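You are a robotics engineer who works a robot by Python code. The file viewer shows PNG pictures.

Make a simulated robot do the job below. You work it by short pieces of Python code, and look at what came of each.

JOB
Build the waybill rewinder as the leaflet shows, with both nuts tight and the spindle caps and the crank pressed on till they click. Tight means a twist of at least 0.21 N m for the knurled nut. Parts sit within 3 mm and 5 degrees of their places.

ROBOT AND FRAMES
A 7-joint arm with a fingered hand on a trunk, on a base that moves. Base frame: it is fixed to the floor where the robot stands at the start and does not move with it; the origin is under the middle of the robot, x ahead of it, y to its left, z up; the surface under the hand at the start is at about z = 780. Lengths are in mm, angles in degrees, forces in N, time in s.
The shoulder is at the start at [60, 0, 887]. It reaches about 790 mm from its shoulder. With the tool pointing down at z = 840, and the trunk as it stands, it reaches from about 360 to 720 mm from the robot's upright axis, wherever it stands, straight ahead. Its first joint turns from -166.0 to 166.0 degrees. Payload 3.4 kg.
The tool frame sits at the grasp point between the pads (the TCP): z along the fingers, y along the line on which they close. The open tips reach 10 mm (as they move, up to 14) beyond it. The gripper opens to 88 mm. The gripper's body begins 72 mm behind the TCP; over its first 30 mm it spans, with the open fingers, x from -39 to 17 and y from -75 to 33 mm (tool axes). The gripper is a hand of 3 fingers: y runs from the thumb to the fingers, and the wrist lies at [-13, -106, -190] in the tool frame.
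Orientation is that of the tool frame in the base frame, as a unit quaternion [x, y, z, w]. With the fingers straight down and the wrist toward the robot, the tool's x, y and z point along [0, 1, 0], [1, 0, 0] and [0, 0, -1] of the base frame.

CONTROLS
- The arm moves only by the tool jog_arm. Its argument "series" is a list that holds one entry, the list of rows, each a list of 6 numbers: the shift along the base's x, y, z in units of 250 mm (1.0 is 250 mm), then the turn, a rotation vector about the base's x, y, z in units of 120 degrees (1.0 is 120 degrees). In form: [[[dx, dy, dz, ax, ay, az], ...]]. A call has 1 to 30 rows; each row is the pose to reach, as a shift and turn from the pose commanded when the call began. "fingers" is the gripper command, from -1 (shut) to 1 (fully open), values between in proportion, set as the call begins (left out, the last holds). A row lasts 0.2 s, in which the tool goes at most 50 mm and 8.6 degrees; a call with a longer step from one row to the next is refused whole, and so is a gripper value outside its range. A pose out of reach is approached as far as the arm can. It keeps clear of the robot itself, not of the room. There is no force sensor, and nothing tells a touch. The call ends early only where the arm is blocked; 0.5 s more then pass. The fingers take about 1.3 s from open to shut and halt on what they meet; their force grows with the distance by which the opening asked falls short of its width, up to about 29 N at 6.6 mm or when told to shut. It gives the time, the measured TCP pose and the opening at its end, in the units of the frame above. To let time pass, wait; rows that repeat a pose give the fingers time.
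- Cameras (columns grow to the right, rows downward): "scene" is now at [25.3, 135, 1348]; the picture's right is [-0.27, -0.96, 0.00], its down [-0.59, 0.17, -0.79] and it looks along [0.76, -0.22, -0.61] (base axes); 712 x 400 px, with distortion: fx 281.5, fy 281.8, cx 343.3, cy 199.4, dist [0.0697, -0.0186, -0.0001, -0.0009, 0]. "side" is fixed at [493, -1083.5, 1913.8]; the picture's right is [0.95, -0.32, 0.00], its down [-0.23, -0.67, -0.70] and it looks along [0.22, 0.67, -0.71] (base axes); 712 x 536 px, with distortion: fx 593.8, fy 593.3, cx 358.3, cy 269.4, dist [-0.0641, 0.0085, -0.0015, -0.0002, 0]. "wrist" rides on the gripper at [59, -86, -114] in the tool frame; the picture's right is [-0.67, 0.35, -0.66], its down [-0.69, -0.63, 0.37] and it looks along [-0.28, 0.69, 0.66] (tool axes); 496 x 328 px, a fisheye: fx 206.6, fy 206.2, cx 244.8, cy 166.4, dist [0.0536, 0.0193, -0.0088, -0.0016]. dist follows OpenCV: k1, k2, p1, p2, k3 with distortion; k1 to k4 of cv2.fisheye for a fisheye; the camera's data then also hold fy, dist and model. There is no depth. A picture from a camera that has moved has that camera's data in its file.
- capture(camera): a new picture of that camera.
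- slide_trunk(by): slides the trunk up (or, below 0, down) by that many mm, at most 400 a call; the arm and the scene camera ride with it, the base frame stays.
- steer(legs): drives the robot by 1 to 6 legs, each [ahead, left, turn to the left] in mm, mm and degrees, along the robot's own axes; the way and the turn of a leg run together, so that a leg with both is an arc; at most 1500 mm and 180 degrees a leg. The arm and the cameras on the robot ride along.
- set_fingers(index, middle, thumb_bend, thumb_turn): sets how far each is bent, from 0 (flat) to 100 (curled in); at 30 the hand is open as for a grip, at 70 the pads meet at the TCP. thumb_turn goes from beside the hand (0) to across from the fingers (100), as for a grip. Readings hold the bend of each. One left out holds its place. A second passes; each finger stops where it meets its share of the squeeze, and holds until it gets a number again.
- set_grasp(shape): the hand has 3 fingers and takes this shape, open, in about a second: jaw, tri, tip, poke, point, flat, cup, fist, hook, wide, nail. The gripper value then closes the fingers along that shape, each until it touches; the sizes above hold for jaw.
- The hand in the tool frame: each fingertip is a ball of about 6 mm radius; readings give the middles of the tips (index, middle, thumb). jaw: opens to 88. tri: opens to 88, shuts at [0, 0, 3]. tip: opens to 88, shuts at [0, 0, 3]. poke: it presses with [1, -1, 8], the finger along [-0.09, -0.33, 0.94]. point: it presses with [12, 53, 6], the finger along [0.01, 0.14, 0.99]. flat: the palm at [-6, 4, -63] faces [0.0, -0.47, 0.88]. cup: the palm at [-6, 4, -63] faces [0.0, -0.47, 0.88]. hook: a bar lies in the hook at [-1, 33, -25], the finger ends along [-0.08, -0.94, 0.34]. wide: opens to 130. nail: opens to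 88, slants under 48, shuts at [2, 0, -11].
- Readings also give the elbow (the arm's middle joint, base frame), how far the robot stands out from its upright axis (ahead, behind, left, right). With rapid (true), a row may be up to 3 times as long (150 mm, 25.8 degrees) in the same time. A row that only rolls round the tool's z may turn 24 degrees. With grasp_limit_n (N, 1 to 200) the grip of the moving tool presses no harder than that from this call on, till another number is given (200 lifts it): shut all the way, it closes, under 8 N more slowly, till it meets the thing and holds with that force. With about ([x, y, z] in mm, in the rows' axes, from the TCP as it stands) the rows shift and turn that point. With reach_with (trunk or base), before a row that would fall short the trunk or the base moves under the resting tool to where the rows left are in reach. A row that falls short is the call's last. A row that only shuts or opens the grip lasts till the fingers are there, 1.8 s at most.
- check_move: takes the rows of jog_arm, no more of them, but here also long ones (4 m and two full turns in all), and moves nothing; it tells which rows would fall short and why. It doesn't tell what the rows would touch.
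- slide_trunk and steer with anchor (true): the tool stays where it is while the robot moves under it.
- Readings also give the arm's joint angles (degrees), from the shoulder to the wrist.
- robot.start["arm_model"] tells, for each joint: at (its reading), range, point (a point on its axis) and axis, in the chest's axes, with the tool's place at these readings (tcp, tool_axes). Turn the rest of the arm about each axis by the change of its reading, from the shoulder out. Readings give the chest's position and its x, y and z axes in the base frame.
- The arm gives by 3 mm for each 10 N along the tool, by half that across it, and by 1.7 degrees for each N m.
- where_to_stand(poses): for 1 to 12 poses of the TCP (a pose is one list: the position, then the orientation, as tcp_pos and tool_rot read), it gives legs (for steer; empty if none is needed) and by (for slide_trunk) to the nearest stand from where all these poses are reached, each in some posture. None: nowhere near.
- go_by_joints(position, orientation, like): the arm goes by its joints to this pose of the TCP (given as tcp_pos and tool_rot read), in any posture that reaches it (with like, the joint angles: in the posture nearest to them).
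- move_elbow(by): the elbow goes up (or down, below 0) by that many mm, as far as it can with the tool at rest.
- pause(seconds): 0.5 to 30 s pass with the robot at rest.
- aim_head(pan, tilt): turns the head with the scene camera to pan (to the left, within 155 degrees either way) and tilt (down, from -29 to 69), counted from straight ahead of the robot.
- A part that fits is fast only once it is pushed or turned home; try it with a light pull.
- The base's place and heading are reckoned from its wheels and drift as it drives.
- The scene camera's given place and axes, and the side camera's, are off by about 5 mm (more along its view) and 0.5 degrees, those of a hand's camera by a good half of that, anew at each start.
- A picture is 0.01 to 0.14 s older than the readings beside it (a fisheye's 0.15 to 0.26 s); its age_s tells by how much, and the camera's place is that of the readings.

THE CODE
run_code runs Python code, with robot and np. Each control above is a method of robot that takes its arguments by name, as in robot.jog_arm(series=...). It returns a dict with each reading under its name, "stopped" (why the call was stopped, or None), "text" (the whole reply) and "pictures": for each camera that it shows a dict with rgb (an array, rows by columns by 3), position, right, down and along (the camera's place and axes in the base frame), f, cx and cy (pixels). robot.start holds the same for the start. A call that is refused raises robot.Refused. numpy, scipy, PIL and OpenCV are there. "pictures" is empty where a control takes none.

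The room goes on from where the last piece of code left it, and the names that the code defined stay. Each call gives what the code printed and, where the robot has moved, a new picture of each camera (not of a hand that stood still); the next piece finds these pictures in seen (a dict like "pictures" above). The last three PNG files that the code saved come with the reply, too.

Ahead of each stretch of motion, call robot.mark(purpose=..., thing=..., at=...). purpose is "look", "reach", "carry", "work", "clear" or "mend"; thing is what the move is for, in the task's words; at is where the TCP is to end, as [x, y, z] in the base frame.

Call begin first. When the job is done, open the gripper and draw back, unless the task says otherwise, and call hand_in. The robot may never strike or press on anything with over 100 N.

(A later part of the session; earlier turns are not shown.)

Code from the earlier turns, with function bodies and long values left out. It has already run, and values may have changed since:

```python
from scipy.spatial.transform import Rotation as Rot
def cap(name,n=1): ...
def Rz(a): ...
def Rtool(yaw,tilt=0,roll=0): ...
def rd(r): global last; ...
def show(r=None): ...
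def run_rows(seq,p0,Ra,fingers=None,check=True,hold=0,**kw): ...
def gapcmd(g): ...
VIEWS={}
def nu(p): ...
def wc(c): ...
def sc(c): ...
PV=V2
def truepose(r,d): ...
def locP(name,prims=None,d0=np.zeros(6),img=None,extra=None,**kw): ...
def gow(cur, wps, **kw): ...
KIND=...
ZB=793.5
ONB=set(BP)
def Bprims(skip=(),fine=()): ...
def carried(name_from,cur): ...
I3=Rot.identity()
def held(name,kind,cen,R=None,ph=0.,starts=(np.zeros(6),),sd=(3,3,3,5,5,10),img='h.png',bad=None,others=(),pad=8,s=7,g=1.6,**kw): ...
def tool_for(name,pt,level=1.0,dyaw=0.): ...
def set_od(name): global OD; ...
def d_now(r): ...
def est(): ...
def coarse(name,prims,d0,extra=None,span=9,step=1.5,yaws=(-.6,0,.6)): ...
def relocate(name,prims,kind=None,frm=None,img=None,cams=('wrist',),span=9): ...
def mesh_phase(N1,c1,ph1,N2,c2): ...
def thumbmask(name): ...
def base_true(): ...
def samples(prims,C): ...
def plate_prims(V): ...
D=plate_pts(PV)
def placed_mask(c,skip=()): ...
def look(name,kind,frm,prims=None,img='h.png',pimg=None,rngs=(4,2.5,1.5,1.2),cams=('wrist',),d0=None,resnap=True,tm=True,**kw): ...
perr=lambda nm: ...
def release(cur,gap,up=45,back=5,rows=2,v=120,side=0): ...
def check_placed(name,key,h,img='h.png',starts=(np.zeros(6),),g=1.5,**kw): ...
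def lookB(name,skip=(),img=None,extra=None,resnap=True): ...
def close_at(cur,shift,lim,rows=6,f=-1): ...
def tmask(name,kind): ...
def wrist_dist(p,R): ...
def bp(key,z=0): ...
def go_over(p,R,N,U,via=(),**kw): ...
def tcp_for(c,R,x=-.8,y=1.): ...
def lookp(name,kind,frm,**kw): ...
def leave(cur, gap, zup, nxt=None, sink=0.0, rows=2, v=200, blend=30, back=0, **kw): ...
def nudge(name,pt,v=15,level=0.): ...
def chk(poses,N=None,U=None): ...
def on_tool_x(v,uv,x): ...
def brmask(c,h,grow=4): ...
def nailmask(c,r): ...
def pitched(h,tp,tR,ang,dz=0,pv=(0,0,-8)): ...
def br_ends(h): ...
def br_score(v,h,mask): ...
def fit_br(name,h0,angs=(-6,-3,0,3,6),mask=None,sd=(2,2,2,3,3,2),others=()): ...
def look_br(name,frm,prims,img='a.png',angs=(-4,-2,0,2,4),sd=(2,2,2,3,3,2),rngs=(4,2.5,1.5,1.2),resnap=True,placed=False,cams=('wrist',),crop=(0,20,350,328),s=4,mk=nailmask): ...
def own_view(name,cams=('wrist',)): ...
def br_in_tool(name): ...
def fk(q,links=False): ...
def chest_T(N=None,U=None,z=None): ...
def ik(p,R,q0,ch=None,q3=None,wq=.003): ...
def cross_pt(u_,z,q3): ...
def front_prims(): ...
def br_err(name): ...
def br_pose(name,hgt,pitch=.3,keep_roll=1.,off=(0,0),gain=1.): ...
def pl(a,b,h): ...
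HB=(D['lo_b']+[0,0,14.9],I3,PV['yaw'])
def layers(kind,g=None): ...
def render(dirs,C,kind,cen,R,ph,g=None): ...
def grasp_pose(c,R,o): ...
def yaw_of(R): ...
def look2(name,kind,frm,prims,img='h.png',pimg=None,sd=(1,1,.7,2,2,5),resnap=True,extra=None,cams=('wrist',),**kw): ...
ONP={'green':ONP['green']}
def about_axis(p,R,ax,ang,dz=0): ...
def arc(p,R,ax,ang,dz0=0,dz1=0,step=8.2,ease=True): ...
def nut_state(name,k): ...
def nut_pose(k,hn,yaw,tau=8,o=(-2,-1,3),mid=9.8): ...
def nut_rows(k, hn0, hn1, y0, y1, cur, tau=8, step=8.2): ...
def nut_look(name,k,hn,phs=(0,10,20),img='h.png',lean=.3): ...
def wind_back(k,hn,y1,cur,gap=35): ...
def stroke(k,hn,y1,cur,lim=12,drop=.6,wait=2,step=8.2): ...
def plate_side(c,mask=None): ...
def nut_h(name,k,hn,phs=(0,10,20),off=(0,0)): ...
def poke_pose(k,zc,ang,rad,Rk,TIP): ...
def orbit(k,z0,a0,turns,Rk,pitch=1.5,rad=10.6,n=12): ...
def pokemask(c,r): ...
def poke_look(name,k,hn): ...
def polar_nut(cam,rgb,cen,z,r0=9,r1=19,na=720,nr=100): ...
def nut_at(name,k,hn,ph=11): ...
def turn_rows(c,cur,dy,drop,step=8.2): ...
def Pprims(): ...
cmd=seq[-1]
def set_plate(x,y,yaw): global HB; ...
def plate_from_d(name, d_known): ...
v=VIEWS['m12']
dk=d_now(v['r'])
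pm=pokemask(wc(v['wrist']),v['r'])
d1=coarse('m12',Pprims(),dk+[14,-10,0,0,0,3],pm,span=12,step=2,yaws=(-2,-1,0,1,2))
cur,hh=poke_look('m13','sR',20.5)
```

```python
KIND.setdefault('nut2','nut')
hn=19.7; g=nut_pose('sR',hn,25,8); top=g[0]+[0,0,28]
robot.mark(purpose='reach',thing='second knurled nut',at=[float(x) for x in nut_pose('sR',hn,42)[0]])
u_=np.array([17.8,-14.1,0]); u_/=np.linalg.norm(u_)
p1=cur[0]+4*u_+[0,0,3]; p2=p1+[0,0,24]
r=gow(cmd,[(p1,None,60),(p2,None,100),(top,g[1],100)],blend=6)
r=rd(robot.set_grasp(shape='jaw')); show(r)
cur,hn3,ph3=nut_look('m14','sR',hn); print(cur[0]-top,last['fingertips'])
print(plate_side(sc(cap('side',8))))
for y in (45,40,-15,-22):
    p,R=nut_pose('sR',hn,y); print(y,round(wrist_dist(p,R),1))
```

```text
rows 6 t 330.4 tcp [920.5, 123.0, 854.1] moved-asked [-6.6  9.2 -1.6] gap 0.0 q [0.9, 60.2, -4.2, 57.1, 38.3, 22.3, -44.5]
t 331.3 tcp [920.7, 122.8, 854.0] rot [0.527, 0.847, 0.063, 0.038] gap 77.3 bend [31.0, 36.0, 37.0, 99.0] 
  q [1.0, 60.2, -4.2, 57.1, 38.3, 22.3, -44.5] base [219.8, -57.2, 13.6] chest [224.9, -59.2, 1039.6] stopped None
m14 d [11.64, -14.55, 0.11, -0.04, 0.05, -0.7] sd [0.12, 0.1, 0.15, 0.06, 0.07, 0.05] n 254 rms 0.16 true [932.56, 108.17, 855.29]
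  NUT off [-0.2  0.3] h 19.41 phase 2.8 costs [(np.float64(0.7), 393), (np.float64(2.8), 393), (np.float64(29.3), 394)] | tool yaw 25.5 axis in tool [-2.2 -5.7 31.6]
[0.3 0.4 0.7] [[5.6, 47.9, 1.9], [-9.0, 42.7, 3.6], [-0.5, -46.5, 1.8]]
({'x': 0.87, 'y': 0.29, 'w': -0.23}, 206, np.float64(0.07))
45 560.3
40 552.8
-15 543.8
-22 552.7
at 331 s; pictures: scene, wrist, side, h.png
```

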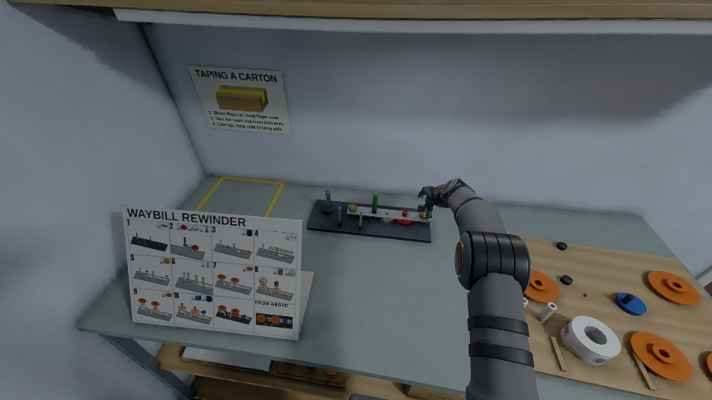

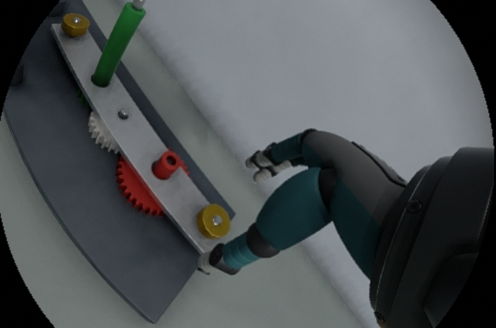

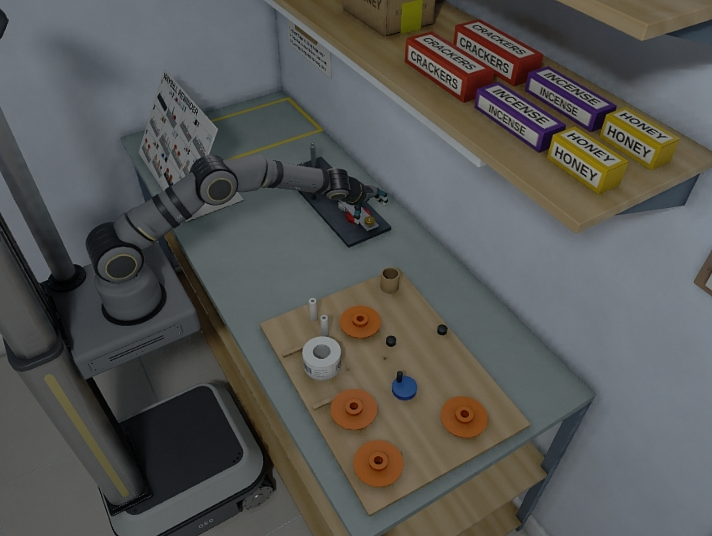

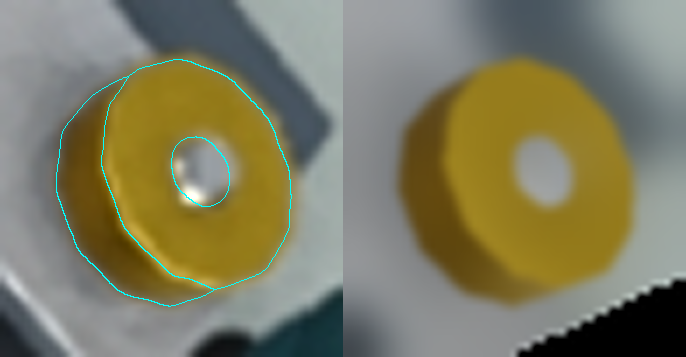

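```python
hn=19.6
g=nut_pose('sR',hn,42); gm=nut_pose('sR',hn+14,35)
r=gow(cur,[(gm[0],gm[1]),(g[0],g[1],50)],fingers=gapcmd(36),hold=1,blend=8,v=70)
cur,h_,ph=nut_look('m15','sR',hn); print(cur[0]-g[0],last['fingertips'])
```

```text
rows 4 t 333.8 tcp [920.3, 122.0, 827.8] moved-asked [ 0.5 -0.3  2.6] gap 36.9 q [8.9, 70.4, 5.9, 43.7, 37.3, 34.4, -62.5]
m15 d [9.91, -14.67, 0.44, -0.01, 0.03, -0.81] sd [0.09, 0.08, 0.15, 0.06, 0.08, 0.04] n 266 rms 0.18 true [931.06, 107.69, 827.28]
  NUT off [-0.2  0.2] h 19.67 phase 29.1 costs [(np.float64(29.1), 332), (np.float64(6.3), 334), (np.float64(24.1), 334)] | tool yaw 41.6 axis in tool [-2.5 -0.7  3.8]
[-0.6  0.1  0.8] [[5.3, 23.7, 2.6], [-9.0, 23.9, 3.0], [-0.3, -24.9, 1.9]]
at 334 s; pictures: scene, wrist, side, h.png
```

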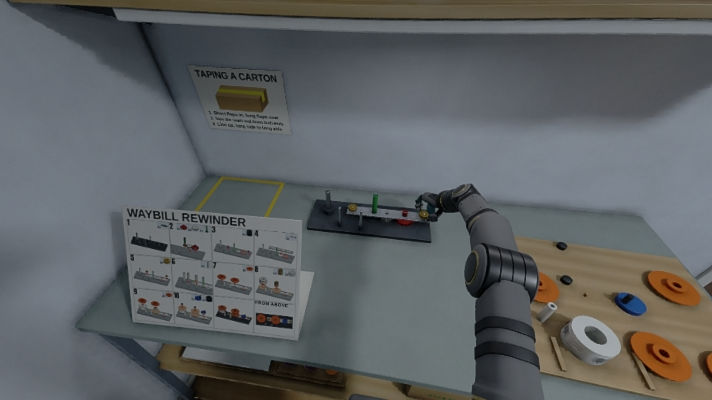

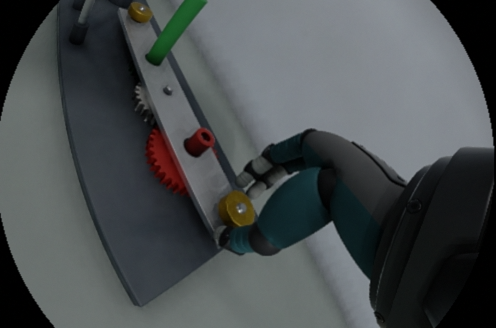

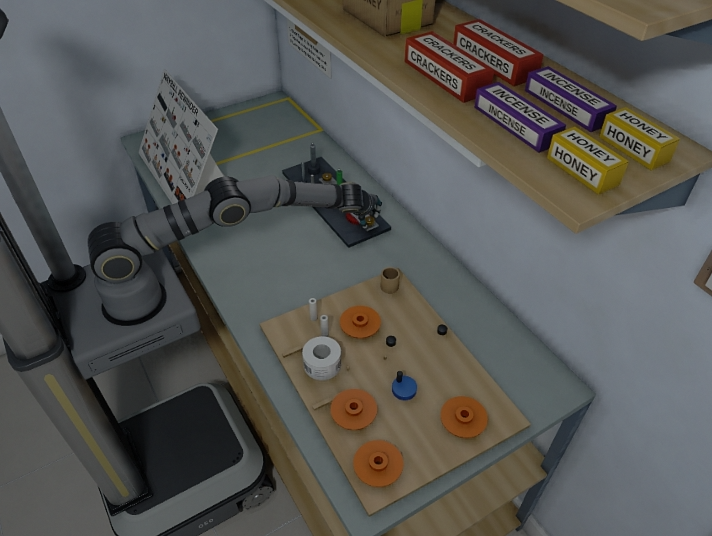

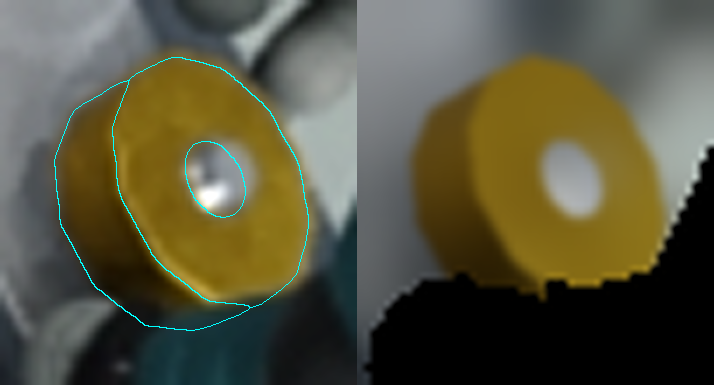

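```python
robot.mark(purpose='work',thing='second knurled nut',at=[float(x) for x in nut_pose('sR',hn,-8)[0]])
y0=yaw_of(cur[1]); g=nut_pose('sR',hn,y0,o=(-2.3,-1,3))
fs=np.cumsum([.6]+[1]*7+[.6]); fs=fs/fs[-1]
seq=[g]*4+[nut_pose('sR',hn,y0+(-8-y0)*x,o=(-2.3-1.5*min(1,3*x),-1,3)) for x in fs]
r=run_rows(seq,*cur,fingers=-1,grasp_limit_n=200); show(r); print(last['fingertips']); cmd=seq[-1]
cur,h_,ph=nut_look('m16','sR',hn); print(cur[0]-cmd[0],np.degrees((cur[1]*cmd[1].inv()).as_rotvec()).round(2))
print(plate_side(sc(cap('side',8))))
```

```text
t 337.0 tcp [923.6, 129.9, 825.8] rot [0.744, 0.664, 0.046, 0.055] gap 15.5 bend [71.0, 61.0, 60.0, 100.0] 
  q [-27.2, 73.6, -48.0, 54.6, 37.6, 24.4, 16.0] base [219.8, -57.2, 13.6] chest [225.2, -57.6, 1039.4] stopped None
[[3.9, 7.3, 1.0], [-10.5, 15.2, 4.7], [-5.8, -16.1, 1.3]]
m16 d [12.52, -15.09, -2.57, 0.06, 0.17, -0.36] sd [0.18, 0.11, 0.22, 0.09, 0.09, 0.1] n 159 rms 0.33 true [935.61, 114.85, 824.73]
  NUT off [-0.1 -0.1] h 19.46 phase 7.6 costs [(np.float64(0.7), 365), (np.float64(7.6), 365), (np.float64(25.0), 366)] | tool yaw -6.9 axis in tool [-9.4 -2.1  1.3]
[ 1.9  5.4 -1.7] [-0.2 -0.   1. ]
({'x': 0.78, 'y': 0.13, 'w': -0.27}, 219, np.float64(0.09))
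at 337 s; pictures: scene, wrist, side, h.png
```

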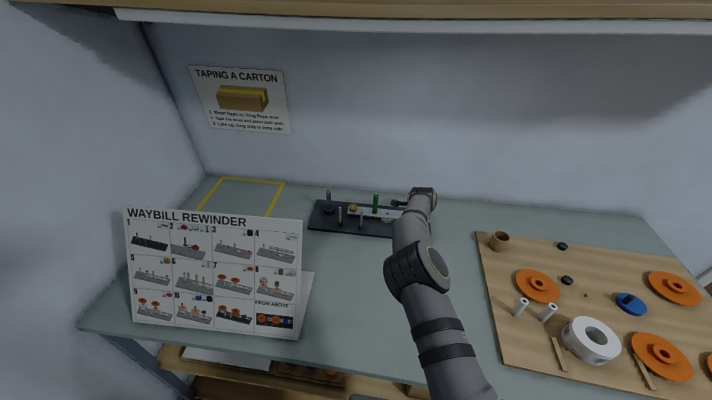

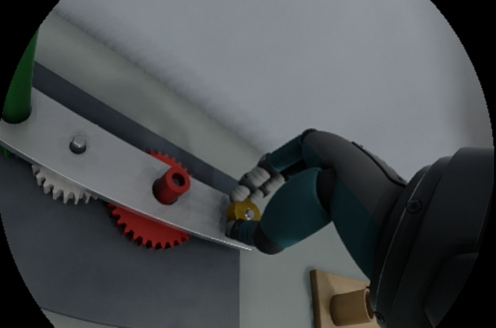

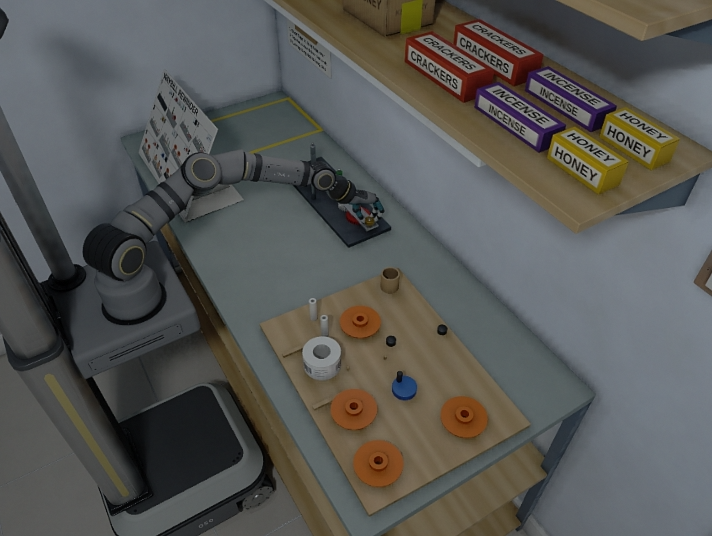

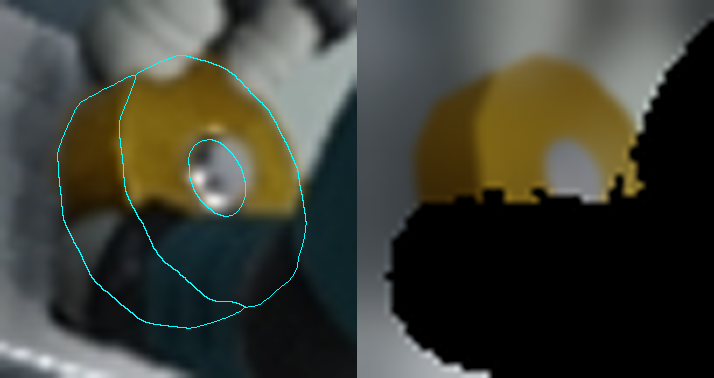

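```python
robot.mark(purpose='clear',thing='second knurled nut',at=[float(x) for x in cur[0]+[0,0,50]])
cA=cur
r=run_rows([cmd]*2,*cmd,fingers=gapcmd(40)); show(r)
cur,h_,ph=nut_look('m17','sR',hn); print(cur[0]-cA[0],np.degrees((cur[1]*cA[1].inv()).as_rotvec()).round(2),last['fingertips'],last['finger_gap'])
a,b=VIEWS['m16'],VIEWS['m17']
print('cam-based', np.degrees((Rot.from_quat(b['r']['tool_rot'])*Rot.from_quat(a['r']['tool_rot']).inv()).as_rotvec()).round(3).tolist(), (np.array(b['r']['tcp_pos'])-a['r']['tcp_pos']).round(2).tolist())
ONP['nut2']=(D['sR_b']+[0,0,19.7],I3,0.)
```

```text
t 338.5 tcp [923.9, 124.9, 826.0] rot [0.747, 0.661, 0.045, 0.055] gap 40.6 bend [52.0, 52.0, 50.0, 100.0] 
  q [-27.1, 73.6, -48.1, 55.0, 37.6, 24.3, 16.0] base [219.8, -57.3, 13.6] chest [225.5, -60.6, 1038.7] stopped None
m17 d [12.67, -15.79, -1.57, 0.11, 0.14, -0.4] sd [0.19, 0.1, 0.2, 0.09, 0.09, 0.1] n 152 rms 0.26 true [935.47, 109.61, 824.44]
  NUT off [0.  0.2] h 19.36 phase 19.2 costs [(np.float64(22.7), 344), (np.float64(18.3), 343), (np.float64(19.2), 342)] | tool yaw -7.4 axis in tool [-4.2 -2.5  1. ]
[-0.1 -5.2 -0.3] [ 0.1  0.1 -0.5] [[5.4, 26.3, 3.9], [-10.1, 25.5, 4.2], [0.0, -27.7, 1.9]] 40.6
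cam-based [0.044, 0.085, -0.442] [-0.3, -4.54, -1.29]
at 339 s; pictures: scene, wrist, side, h.png
```

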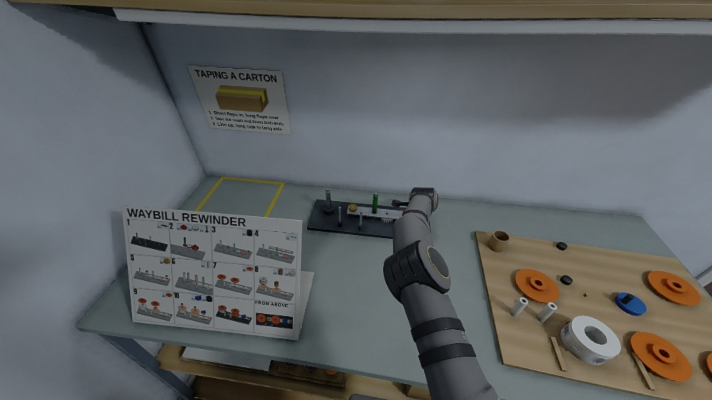

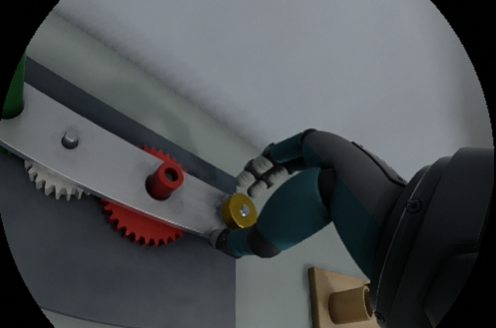

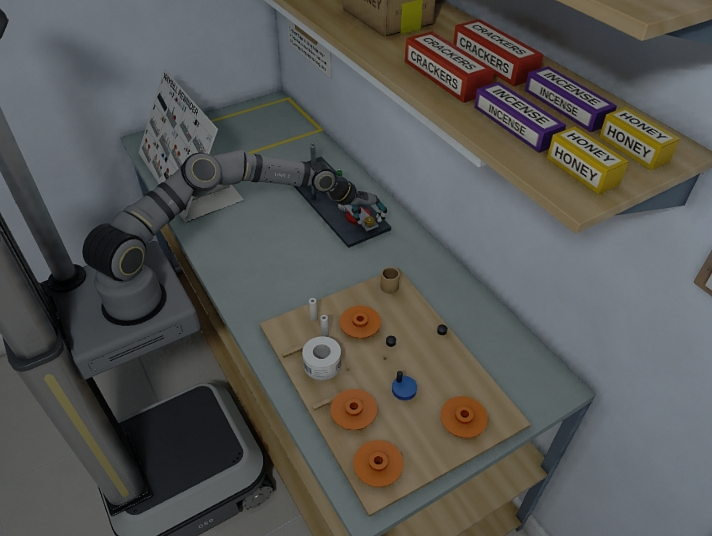

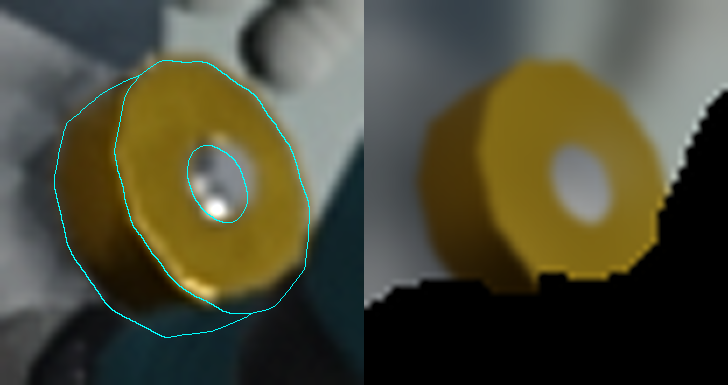

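```python
Rg=Rtool(13,0); pg=grasp_pose(bp('rol1',53),Rg,[-1.7,-1,3])
Rp=Rtool(34,0); pp=grasp_pose(D['rA_t']+[0,0,53+25],Rp,[-1.7,-1,3]); print(wrist_dist(pp,Rp),wrist_dist(pp-[0,0,93],Rp))
print(chk([(pg+[0,0,32],Rg),(pg,Rg),(pp,Rp),(pp-[0,0,93],Rp)]).split('\n')[0])
robot.mark(purpose='reach',thing='first roller',at=[float(x) for x in pg])
r=gow(cur,[(cur[0]+[0,0,32],None,120),(cur[0]+[-25,-20,60],None),(pg+[0,0,32],Rg)],v=230,blend=20,fingers=gapcmd(32),hold=1); show(r)
cur=relocate('r1',Bprims(skip=('rol1',)),img='g.png')
h=held('r1','rol',bp('rol1'),I3,0,sd=(2,2,.2,.1,.1,1),bad=thumbmask('r1')); print(h[0]-bp('rol1'),cur[0]-pg)
```

```text
567.080168593195 556.1206041925965
every row is in reach
rows 13 t 341.6 tcp [680.2, -142.8, 883.0] moved-asked [-1.4  0.   0.3] gap 32.6 q [71.5, 16.9, 35.7, 125.2, 49.7, 16.8, -84.5]
t 341.6 tcp [680.2, -142.8, 883.0] rot [0.619, 0.785, 0.002, 0.002] gap 32.6 bend [55.0, 55.0, 55.0, 100.0] 
  q [71.5, 16.9, 35.7, 125.2, 49.7, 16.8, -84.5] base [219.8, -57.2, 13.6] chest [223.4, -59.3, 1039.6] stopped None
r1 d [8.9, -9.6, -0.05, 0.18, -0.16, -1.09] sd [0.14, 0.1, 0.16, 0.04, 0.05, 0.03] n 396 rms 0.26 true [688.48, -152.18, 883.37]
  drift [-1.89, 4.48, 1.52, 0.13, -0.16, -0.68]
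  base [ 214.4 -109.6] 12.63
r1 rol cost 286 c [692.56, -159.81, 793.13] lean [-0.01, -0.0] ph 0.0 | in tool [-8.34, 1.5, 90.25] axis [0.01, 0.54] sd [0.15, 0.11, 0.18, 0.1, 0.1, 0.0]
[-0.1  0.2  0. ] [-4.7  5.9 34.2]
at 342 s; pictures: scene, wrist, side, g.png, h.png
```

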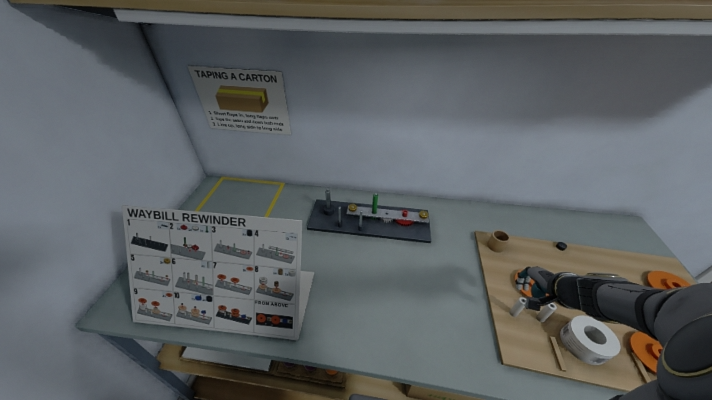

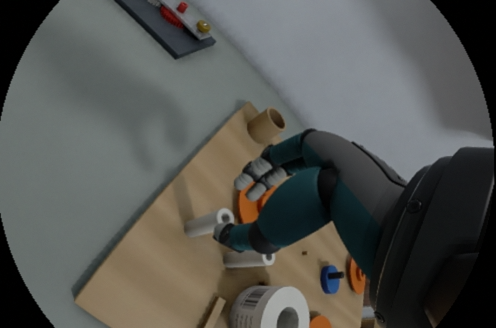

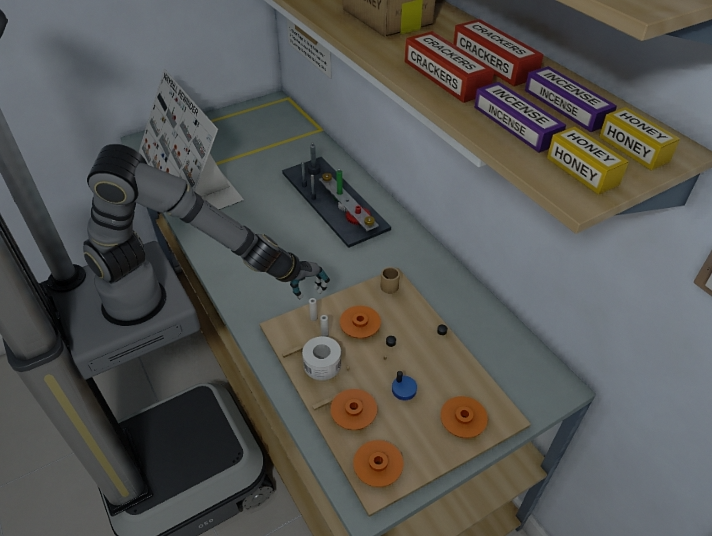

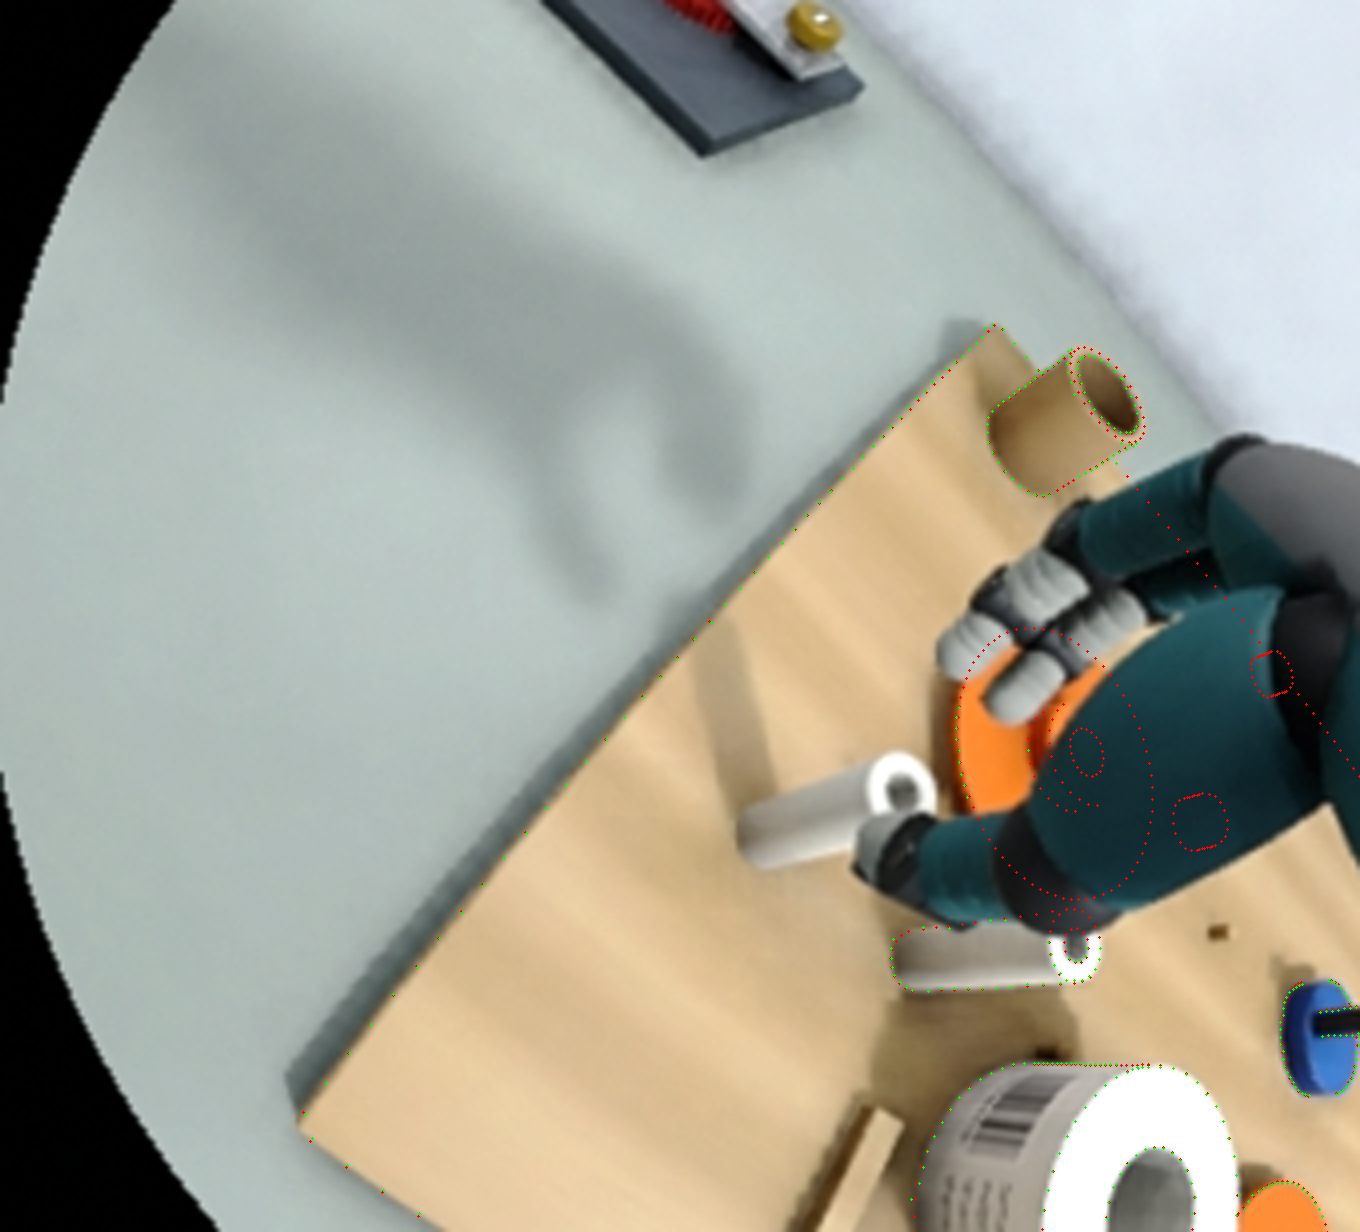

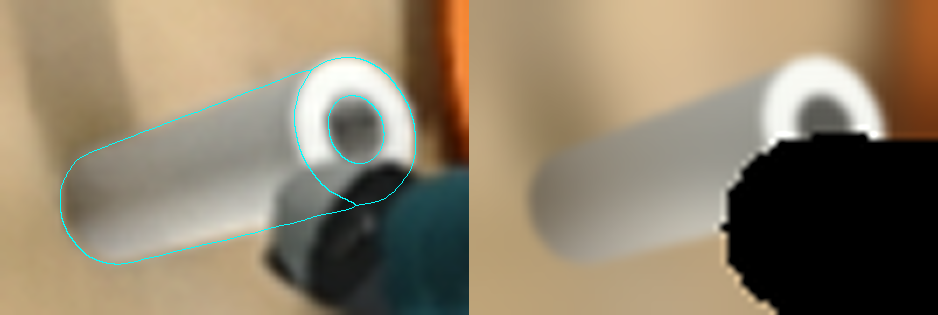

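```python
r=gow(cur,[(pg+[0,0,22],Rg),(pg,Rg,60)],v=70,blend=4,hold=1)
cur=lookB('r2',skip=('rol1',))
h=held('r2','rol',bp('rol1'),I3,0,sd=(2,2,.2,.1,.1,1),bad=thumbmask('r2')); print(h[0]-bp('rol1'),cur[0]-pg,last['fingertips'])
```

```text
rows 4 t 342.7 tcp [685.6, -148.6, 848.9] moved-asked [0.7 0.1 0.1] gap 32.6 q [72.6, 25.7, 37.0, 123.2, 49.6, 11.3, -89.5]
r2 d [6.45, -10.78, 1.77, 0.03, 0.01, -1.09] sd [0.12, 0.09, 0.13, 0.04, 0.04, 0.03] n 332 rms 0.27 true [692.19, -159.6, 850.07]
r2 rol cost 444 c [692.53, -159.78, 793.06] lean [0.02, -0.0] ph 0.0 | in tool [-0.02, 0.52, 57.01] axis [-0.24, -0.21] sd [0.11, 0.06, 0.12, 0.09, 0.09, 0.0]
[-0.1  0.2 -0.1] [-1.  -1.5  0.9] [[4.9, 21.6, 2.7], [-10.8, 22.1, 2.8], [0.3, -23.3, 2.4]]
at 343 s; pictures: scene, wrist, side, h.png
```

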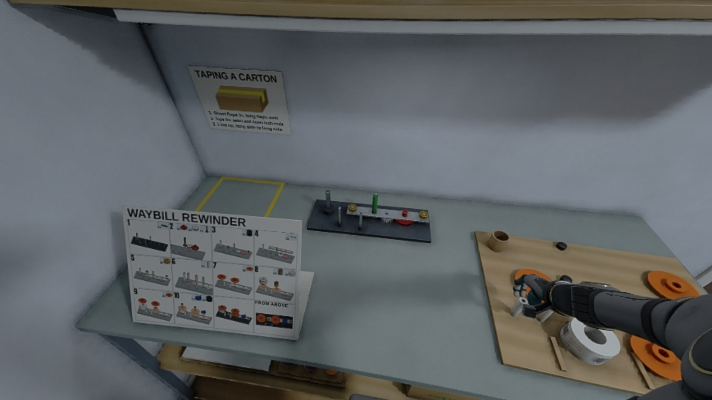

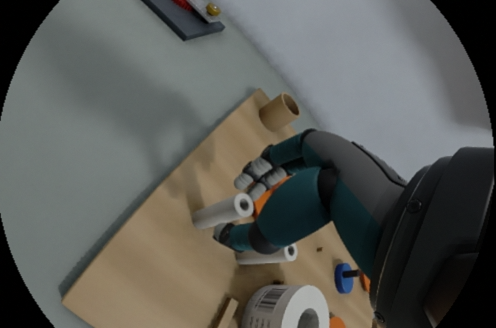

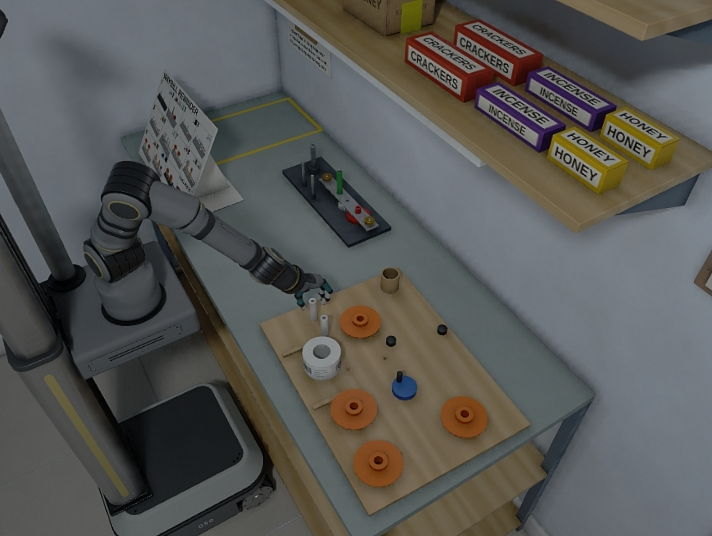

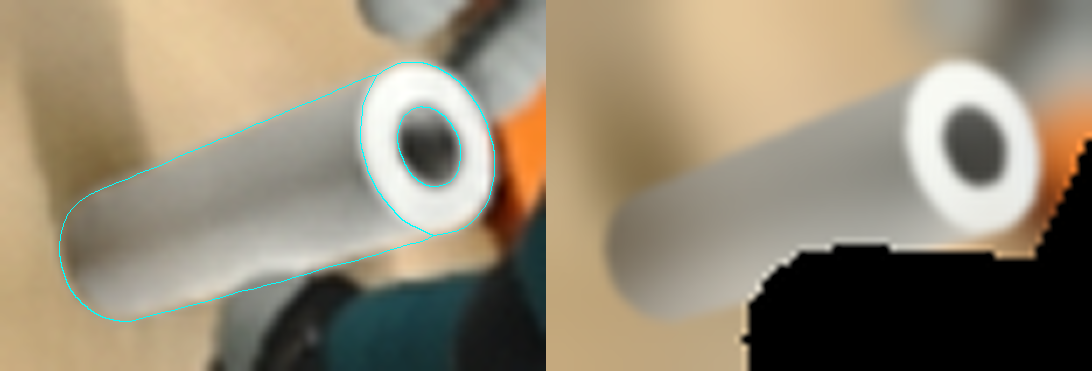

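```python
pg=grasp_pose(np.r_[h[0][:2],ZB+53],Rg,[-2,-1.3,3])
r=close_at(cur,pg-cur[0],10,rows=4)
cur=lookB('r3',skip=('rol1',))
h=held('r3','rol',bp('rol1'),I3,0,sd=(2,2,.4,2,2,1),bad=thumbmask('r3')); print(h[0]-bp('rol1'),cur[0]-pg,last['fingertips'])
```

```text
t 344.1 gap 9.8 tips [[5.0, 8.1, 2.9], [-9.8, 9.5, 3.2], [0.1, -16.5, 3.4]] None
r3 d [6.8, -10.31, 1.26, 0.01, -0.02, -1.02] sd [0.12, 0.08, 0.12, 0.04, 0.04, 0.03] n 329 rms 0.23 true [693.8, -157.63, 847.94]
r3 rol cost 476 c [692.33, -159.73, 792.76] lean [0.14, -0.34] ph 0.0 | in tool [-1.45, -1.73, 55.19] axis [-0.63, -0.1] sd [0.18, 0.08, 0.19, 0.23, 0.27, 0.0]
[-0.3  0.3 -0.4] [ 0.4 -0.1 -1.2] [[5.0, 8.1, 2.9], [-9.8, 9.5, 3.2], [0.1, -16.5, 3.4]]
at 344 s; pictures: scene, wrist, side, h.png
```

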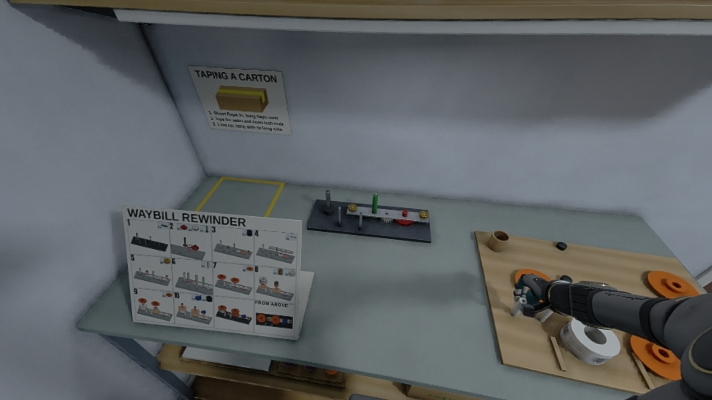

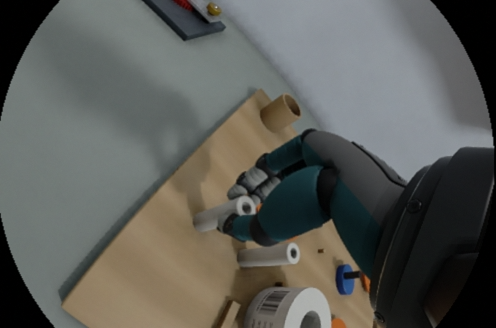

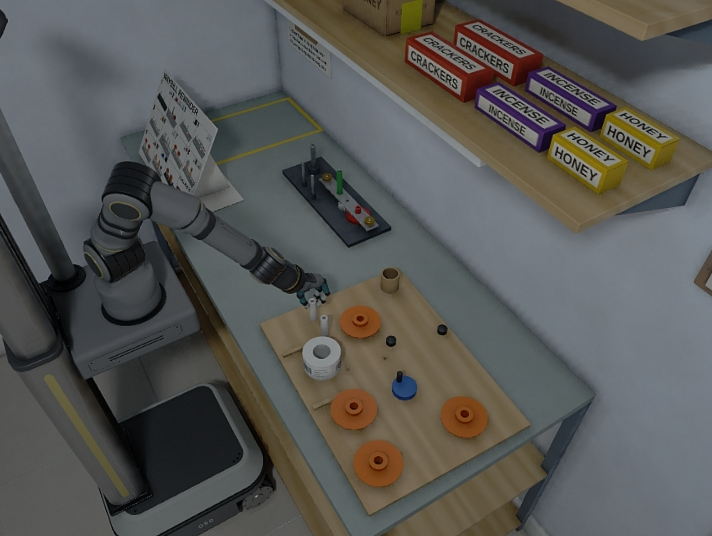

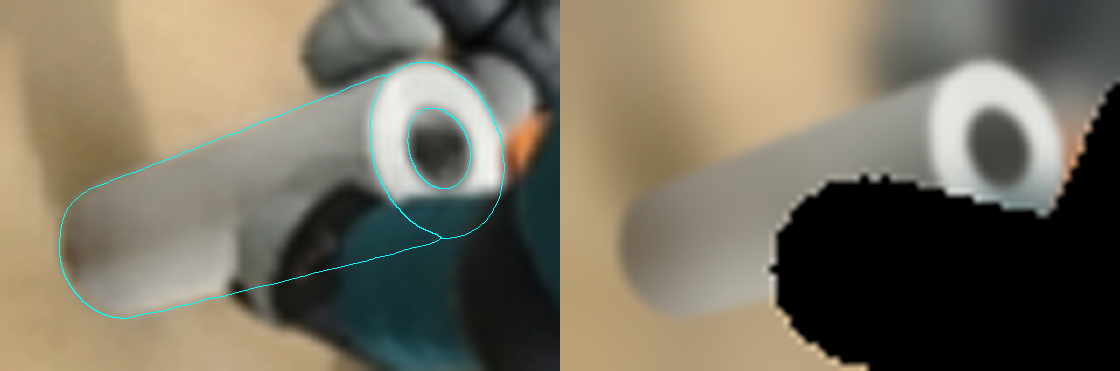

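```python
ONB.discard('rol1')
tg,Rt=tool_for('r3',D['rA_t']+[0,0,20],level=1,dyaw=34-yaw_of(cur[1]))
robot.mark(purpose='carry',thing='first roller',at=[float(x) for x in tg-[0,0,88]])
r=gow(cur,[(cur[0]+[0,0,22],None,110),(cur[0]+[10,45,85],None),(tg+[-15,-60,8],Rt),(tg,Rt)],v=240,blend=30,hold=1); show(r)
cur=relocate('r4',Pprims(),'rol','r3',img='g.png')
h=held('r4','rol',*carried('r3',cur),sd=(1,1,.7,2,2,1),bad=thumbmask('r4')); print(h[0]-D['rA_t'])
```

```text
rows 16 t 348.7 tcp [801.5, 372.2, 954.1] moved-asked [-1.1 -0.5 -1.2] gap 7.7 q [-21.5, 63.4, 10.9, 29.8, -14.7, 50.7, 7.4]
t 348.7 tcp [801.5, 372.2, 954.1] rot [0.463, 0.887, -0.004, 0.003] gap 7.7 bend [69.0, 67.0, 64.0, 100.0] 
  q [-21.5, 63.4, 10.9, 29.8, -14.7, 50.7, 7.4] base [219.8, -57.2, 13.6] chest [224.1, -59.1, 1040.4] stopped None
r4 d [13.89, -12.63, -0.54, 0.02, -0.11, -0.59] sd [0.22, 0.18, 0.25, 0.06, 0.08, 0.04] n 364 rms 0.19 true [815.45, 358.38, 954.66]
  drift [-2.1, -0.2, -1.81, -0.03, -0.11, 0.43]
  base [ 212.7 -115. ] 13.13
r4 rol cost 653 c [813.8, 355.72, 900.5] lean [1.82, -1.4] ph 0.0 | in tool [-0.66, -2.72, 54.18] axis [-2.83, 0.57] sd [0.26, 0.06, 0.28, 0.11, 0.2, 0.0]
[ 5.6 -3.3 20.1]
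at 349 s; pictures: scene, wrist, side, g.png, h.png
```

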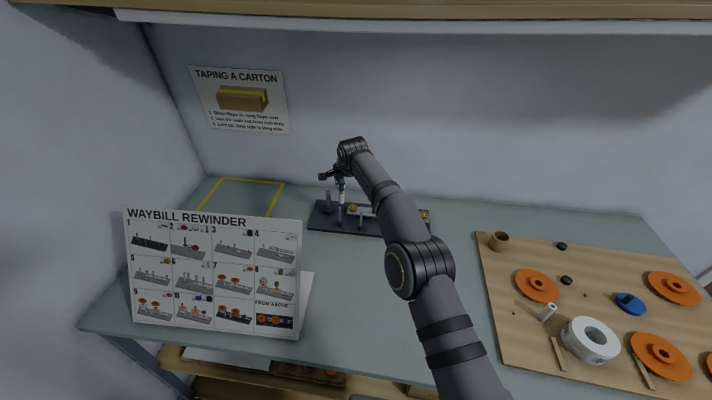

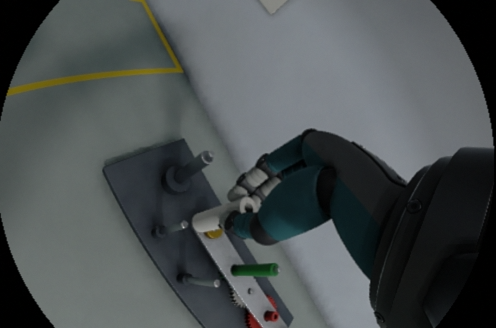

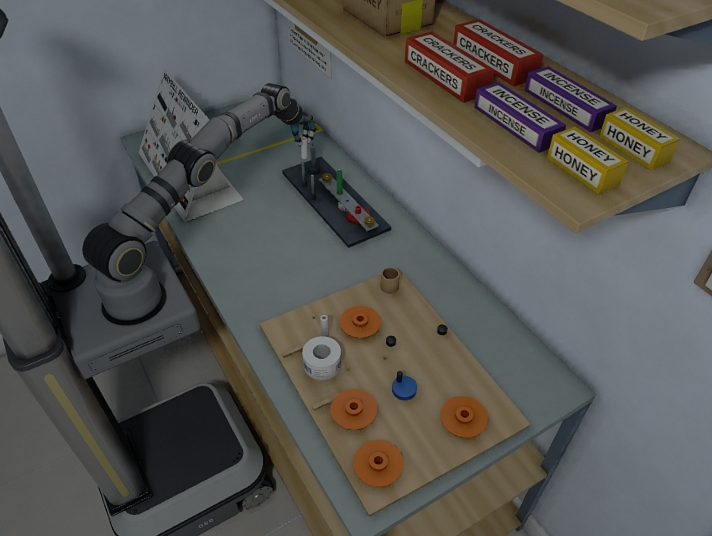

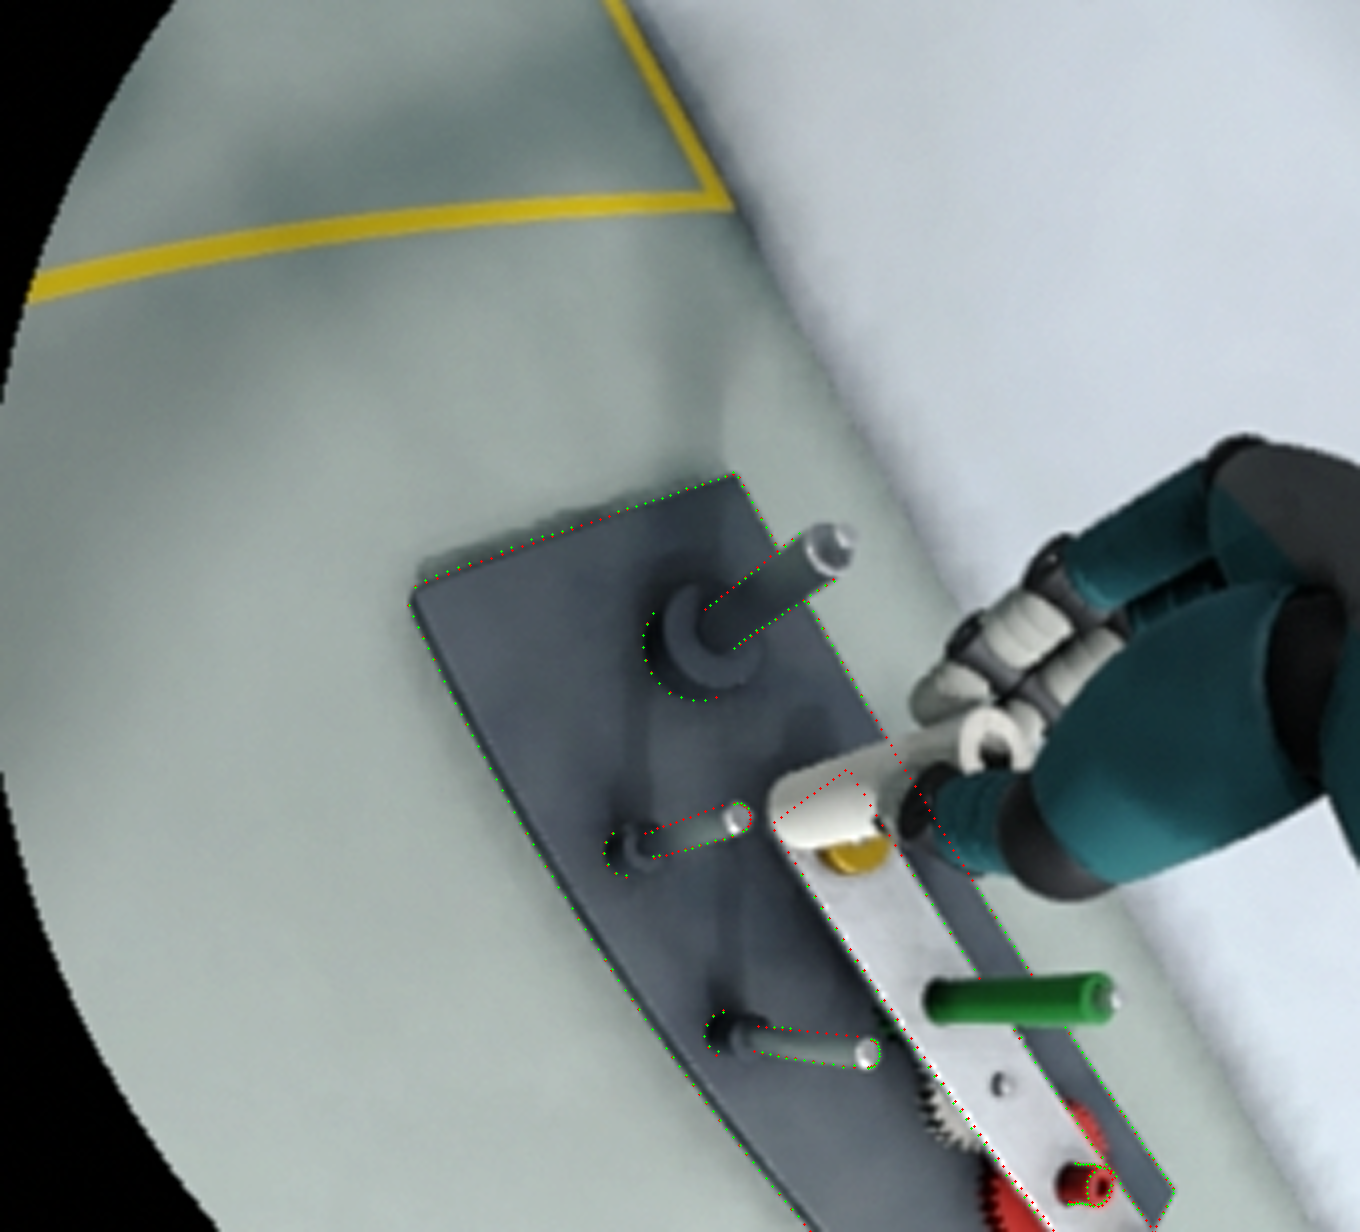

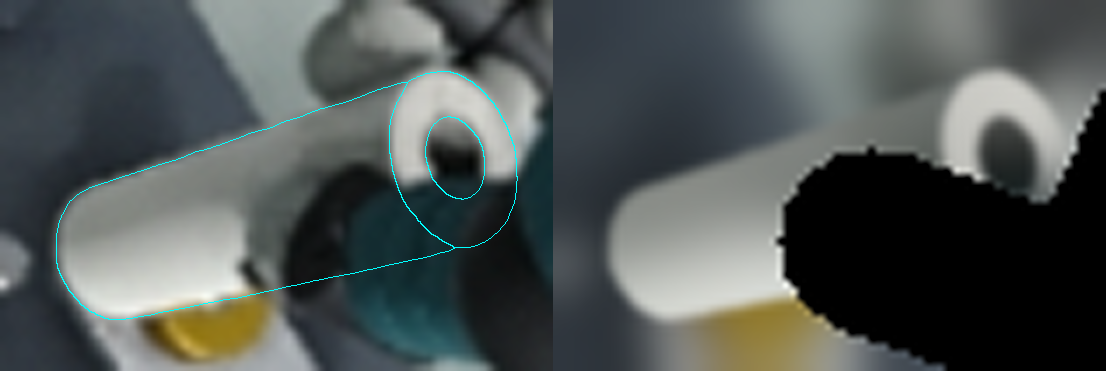

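```python
c_,R_,p_=carried('r3',cur)
h=held('r4','rol',c_,h[1],0,sd=(1,1,.25,2,2,1),bad=thumbmask('r4')); print(h[0]-D['rA_t'])
tg,Rt=tool_for('r4',D['rA_t']+[0,0,3.5],level=1)
r=gow(cur,[(tg,Rt)],v=60,hold=1)
cur=look2('r5','rol','r4',Pprims(),bad=thumbmask('r4'),sd=(.7,.7,.25,1.5,1.5,1)); h=VIEWS['r5']['held']; print(h[0]-D['rA_t'])
```

```text
r4 rol cost 611 c [814.19, 355.71, 899.63] lean [2.32, -1.38] ph 0.0 | in tool [-0.88, -2.41, 55.05] axis [-3.09, 0.99] sd [0.19, 0.06, 0.2, 0.11, 0.18, 0.0]
[ 6.  -3.4 19.2]
rows 3 t 349.7 tcp [795.3, 376.5, 938.7] moved-asked [ 2.  -0.4  0.4] gap 7.7 q [-23.2, 59.6, 8.4, 39.8, -17.0, 43.9, 10.7]
r5 d [12.54, -13.34, 0.26, 0.04, 0.06, -0.7] sd [0.21, 0.19, 0.28, 0.06, 0.09, 0.04] n 327 rms 0.18 true [807.25, 362.42, 938.92]
r5 rol cost 547 c [808.18, 358.41, 884.03] lean [0.04, -0.02] ph 0.0 | in tool [-0.89, -2.33, 54.99] axis [-3.1, 0.87] sd [0.2, 0.06, 0.19, 0.11, 0.17, 0.0]
[-0.  -0.7  3.6]
at 350 s; pictures: scene, wrist, side, h.png
```

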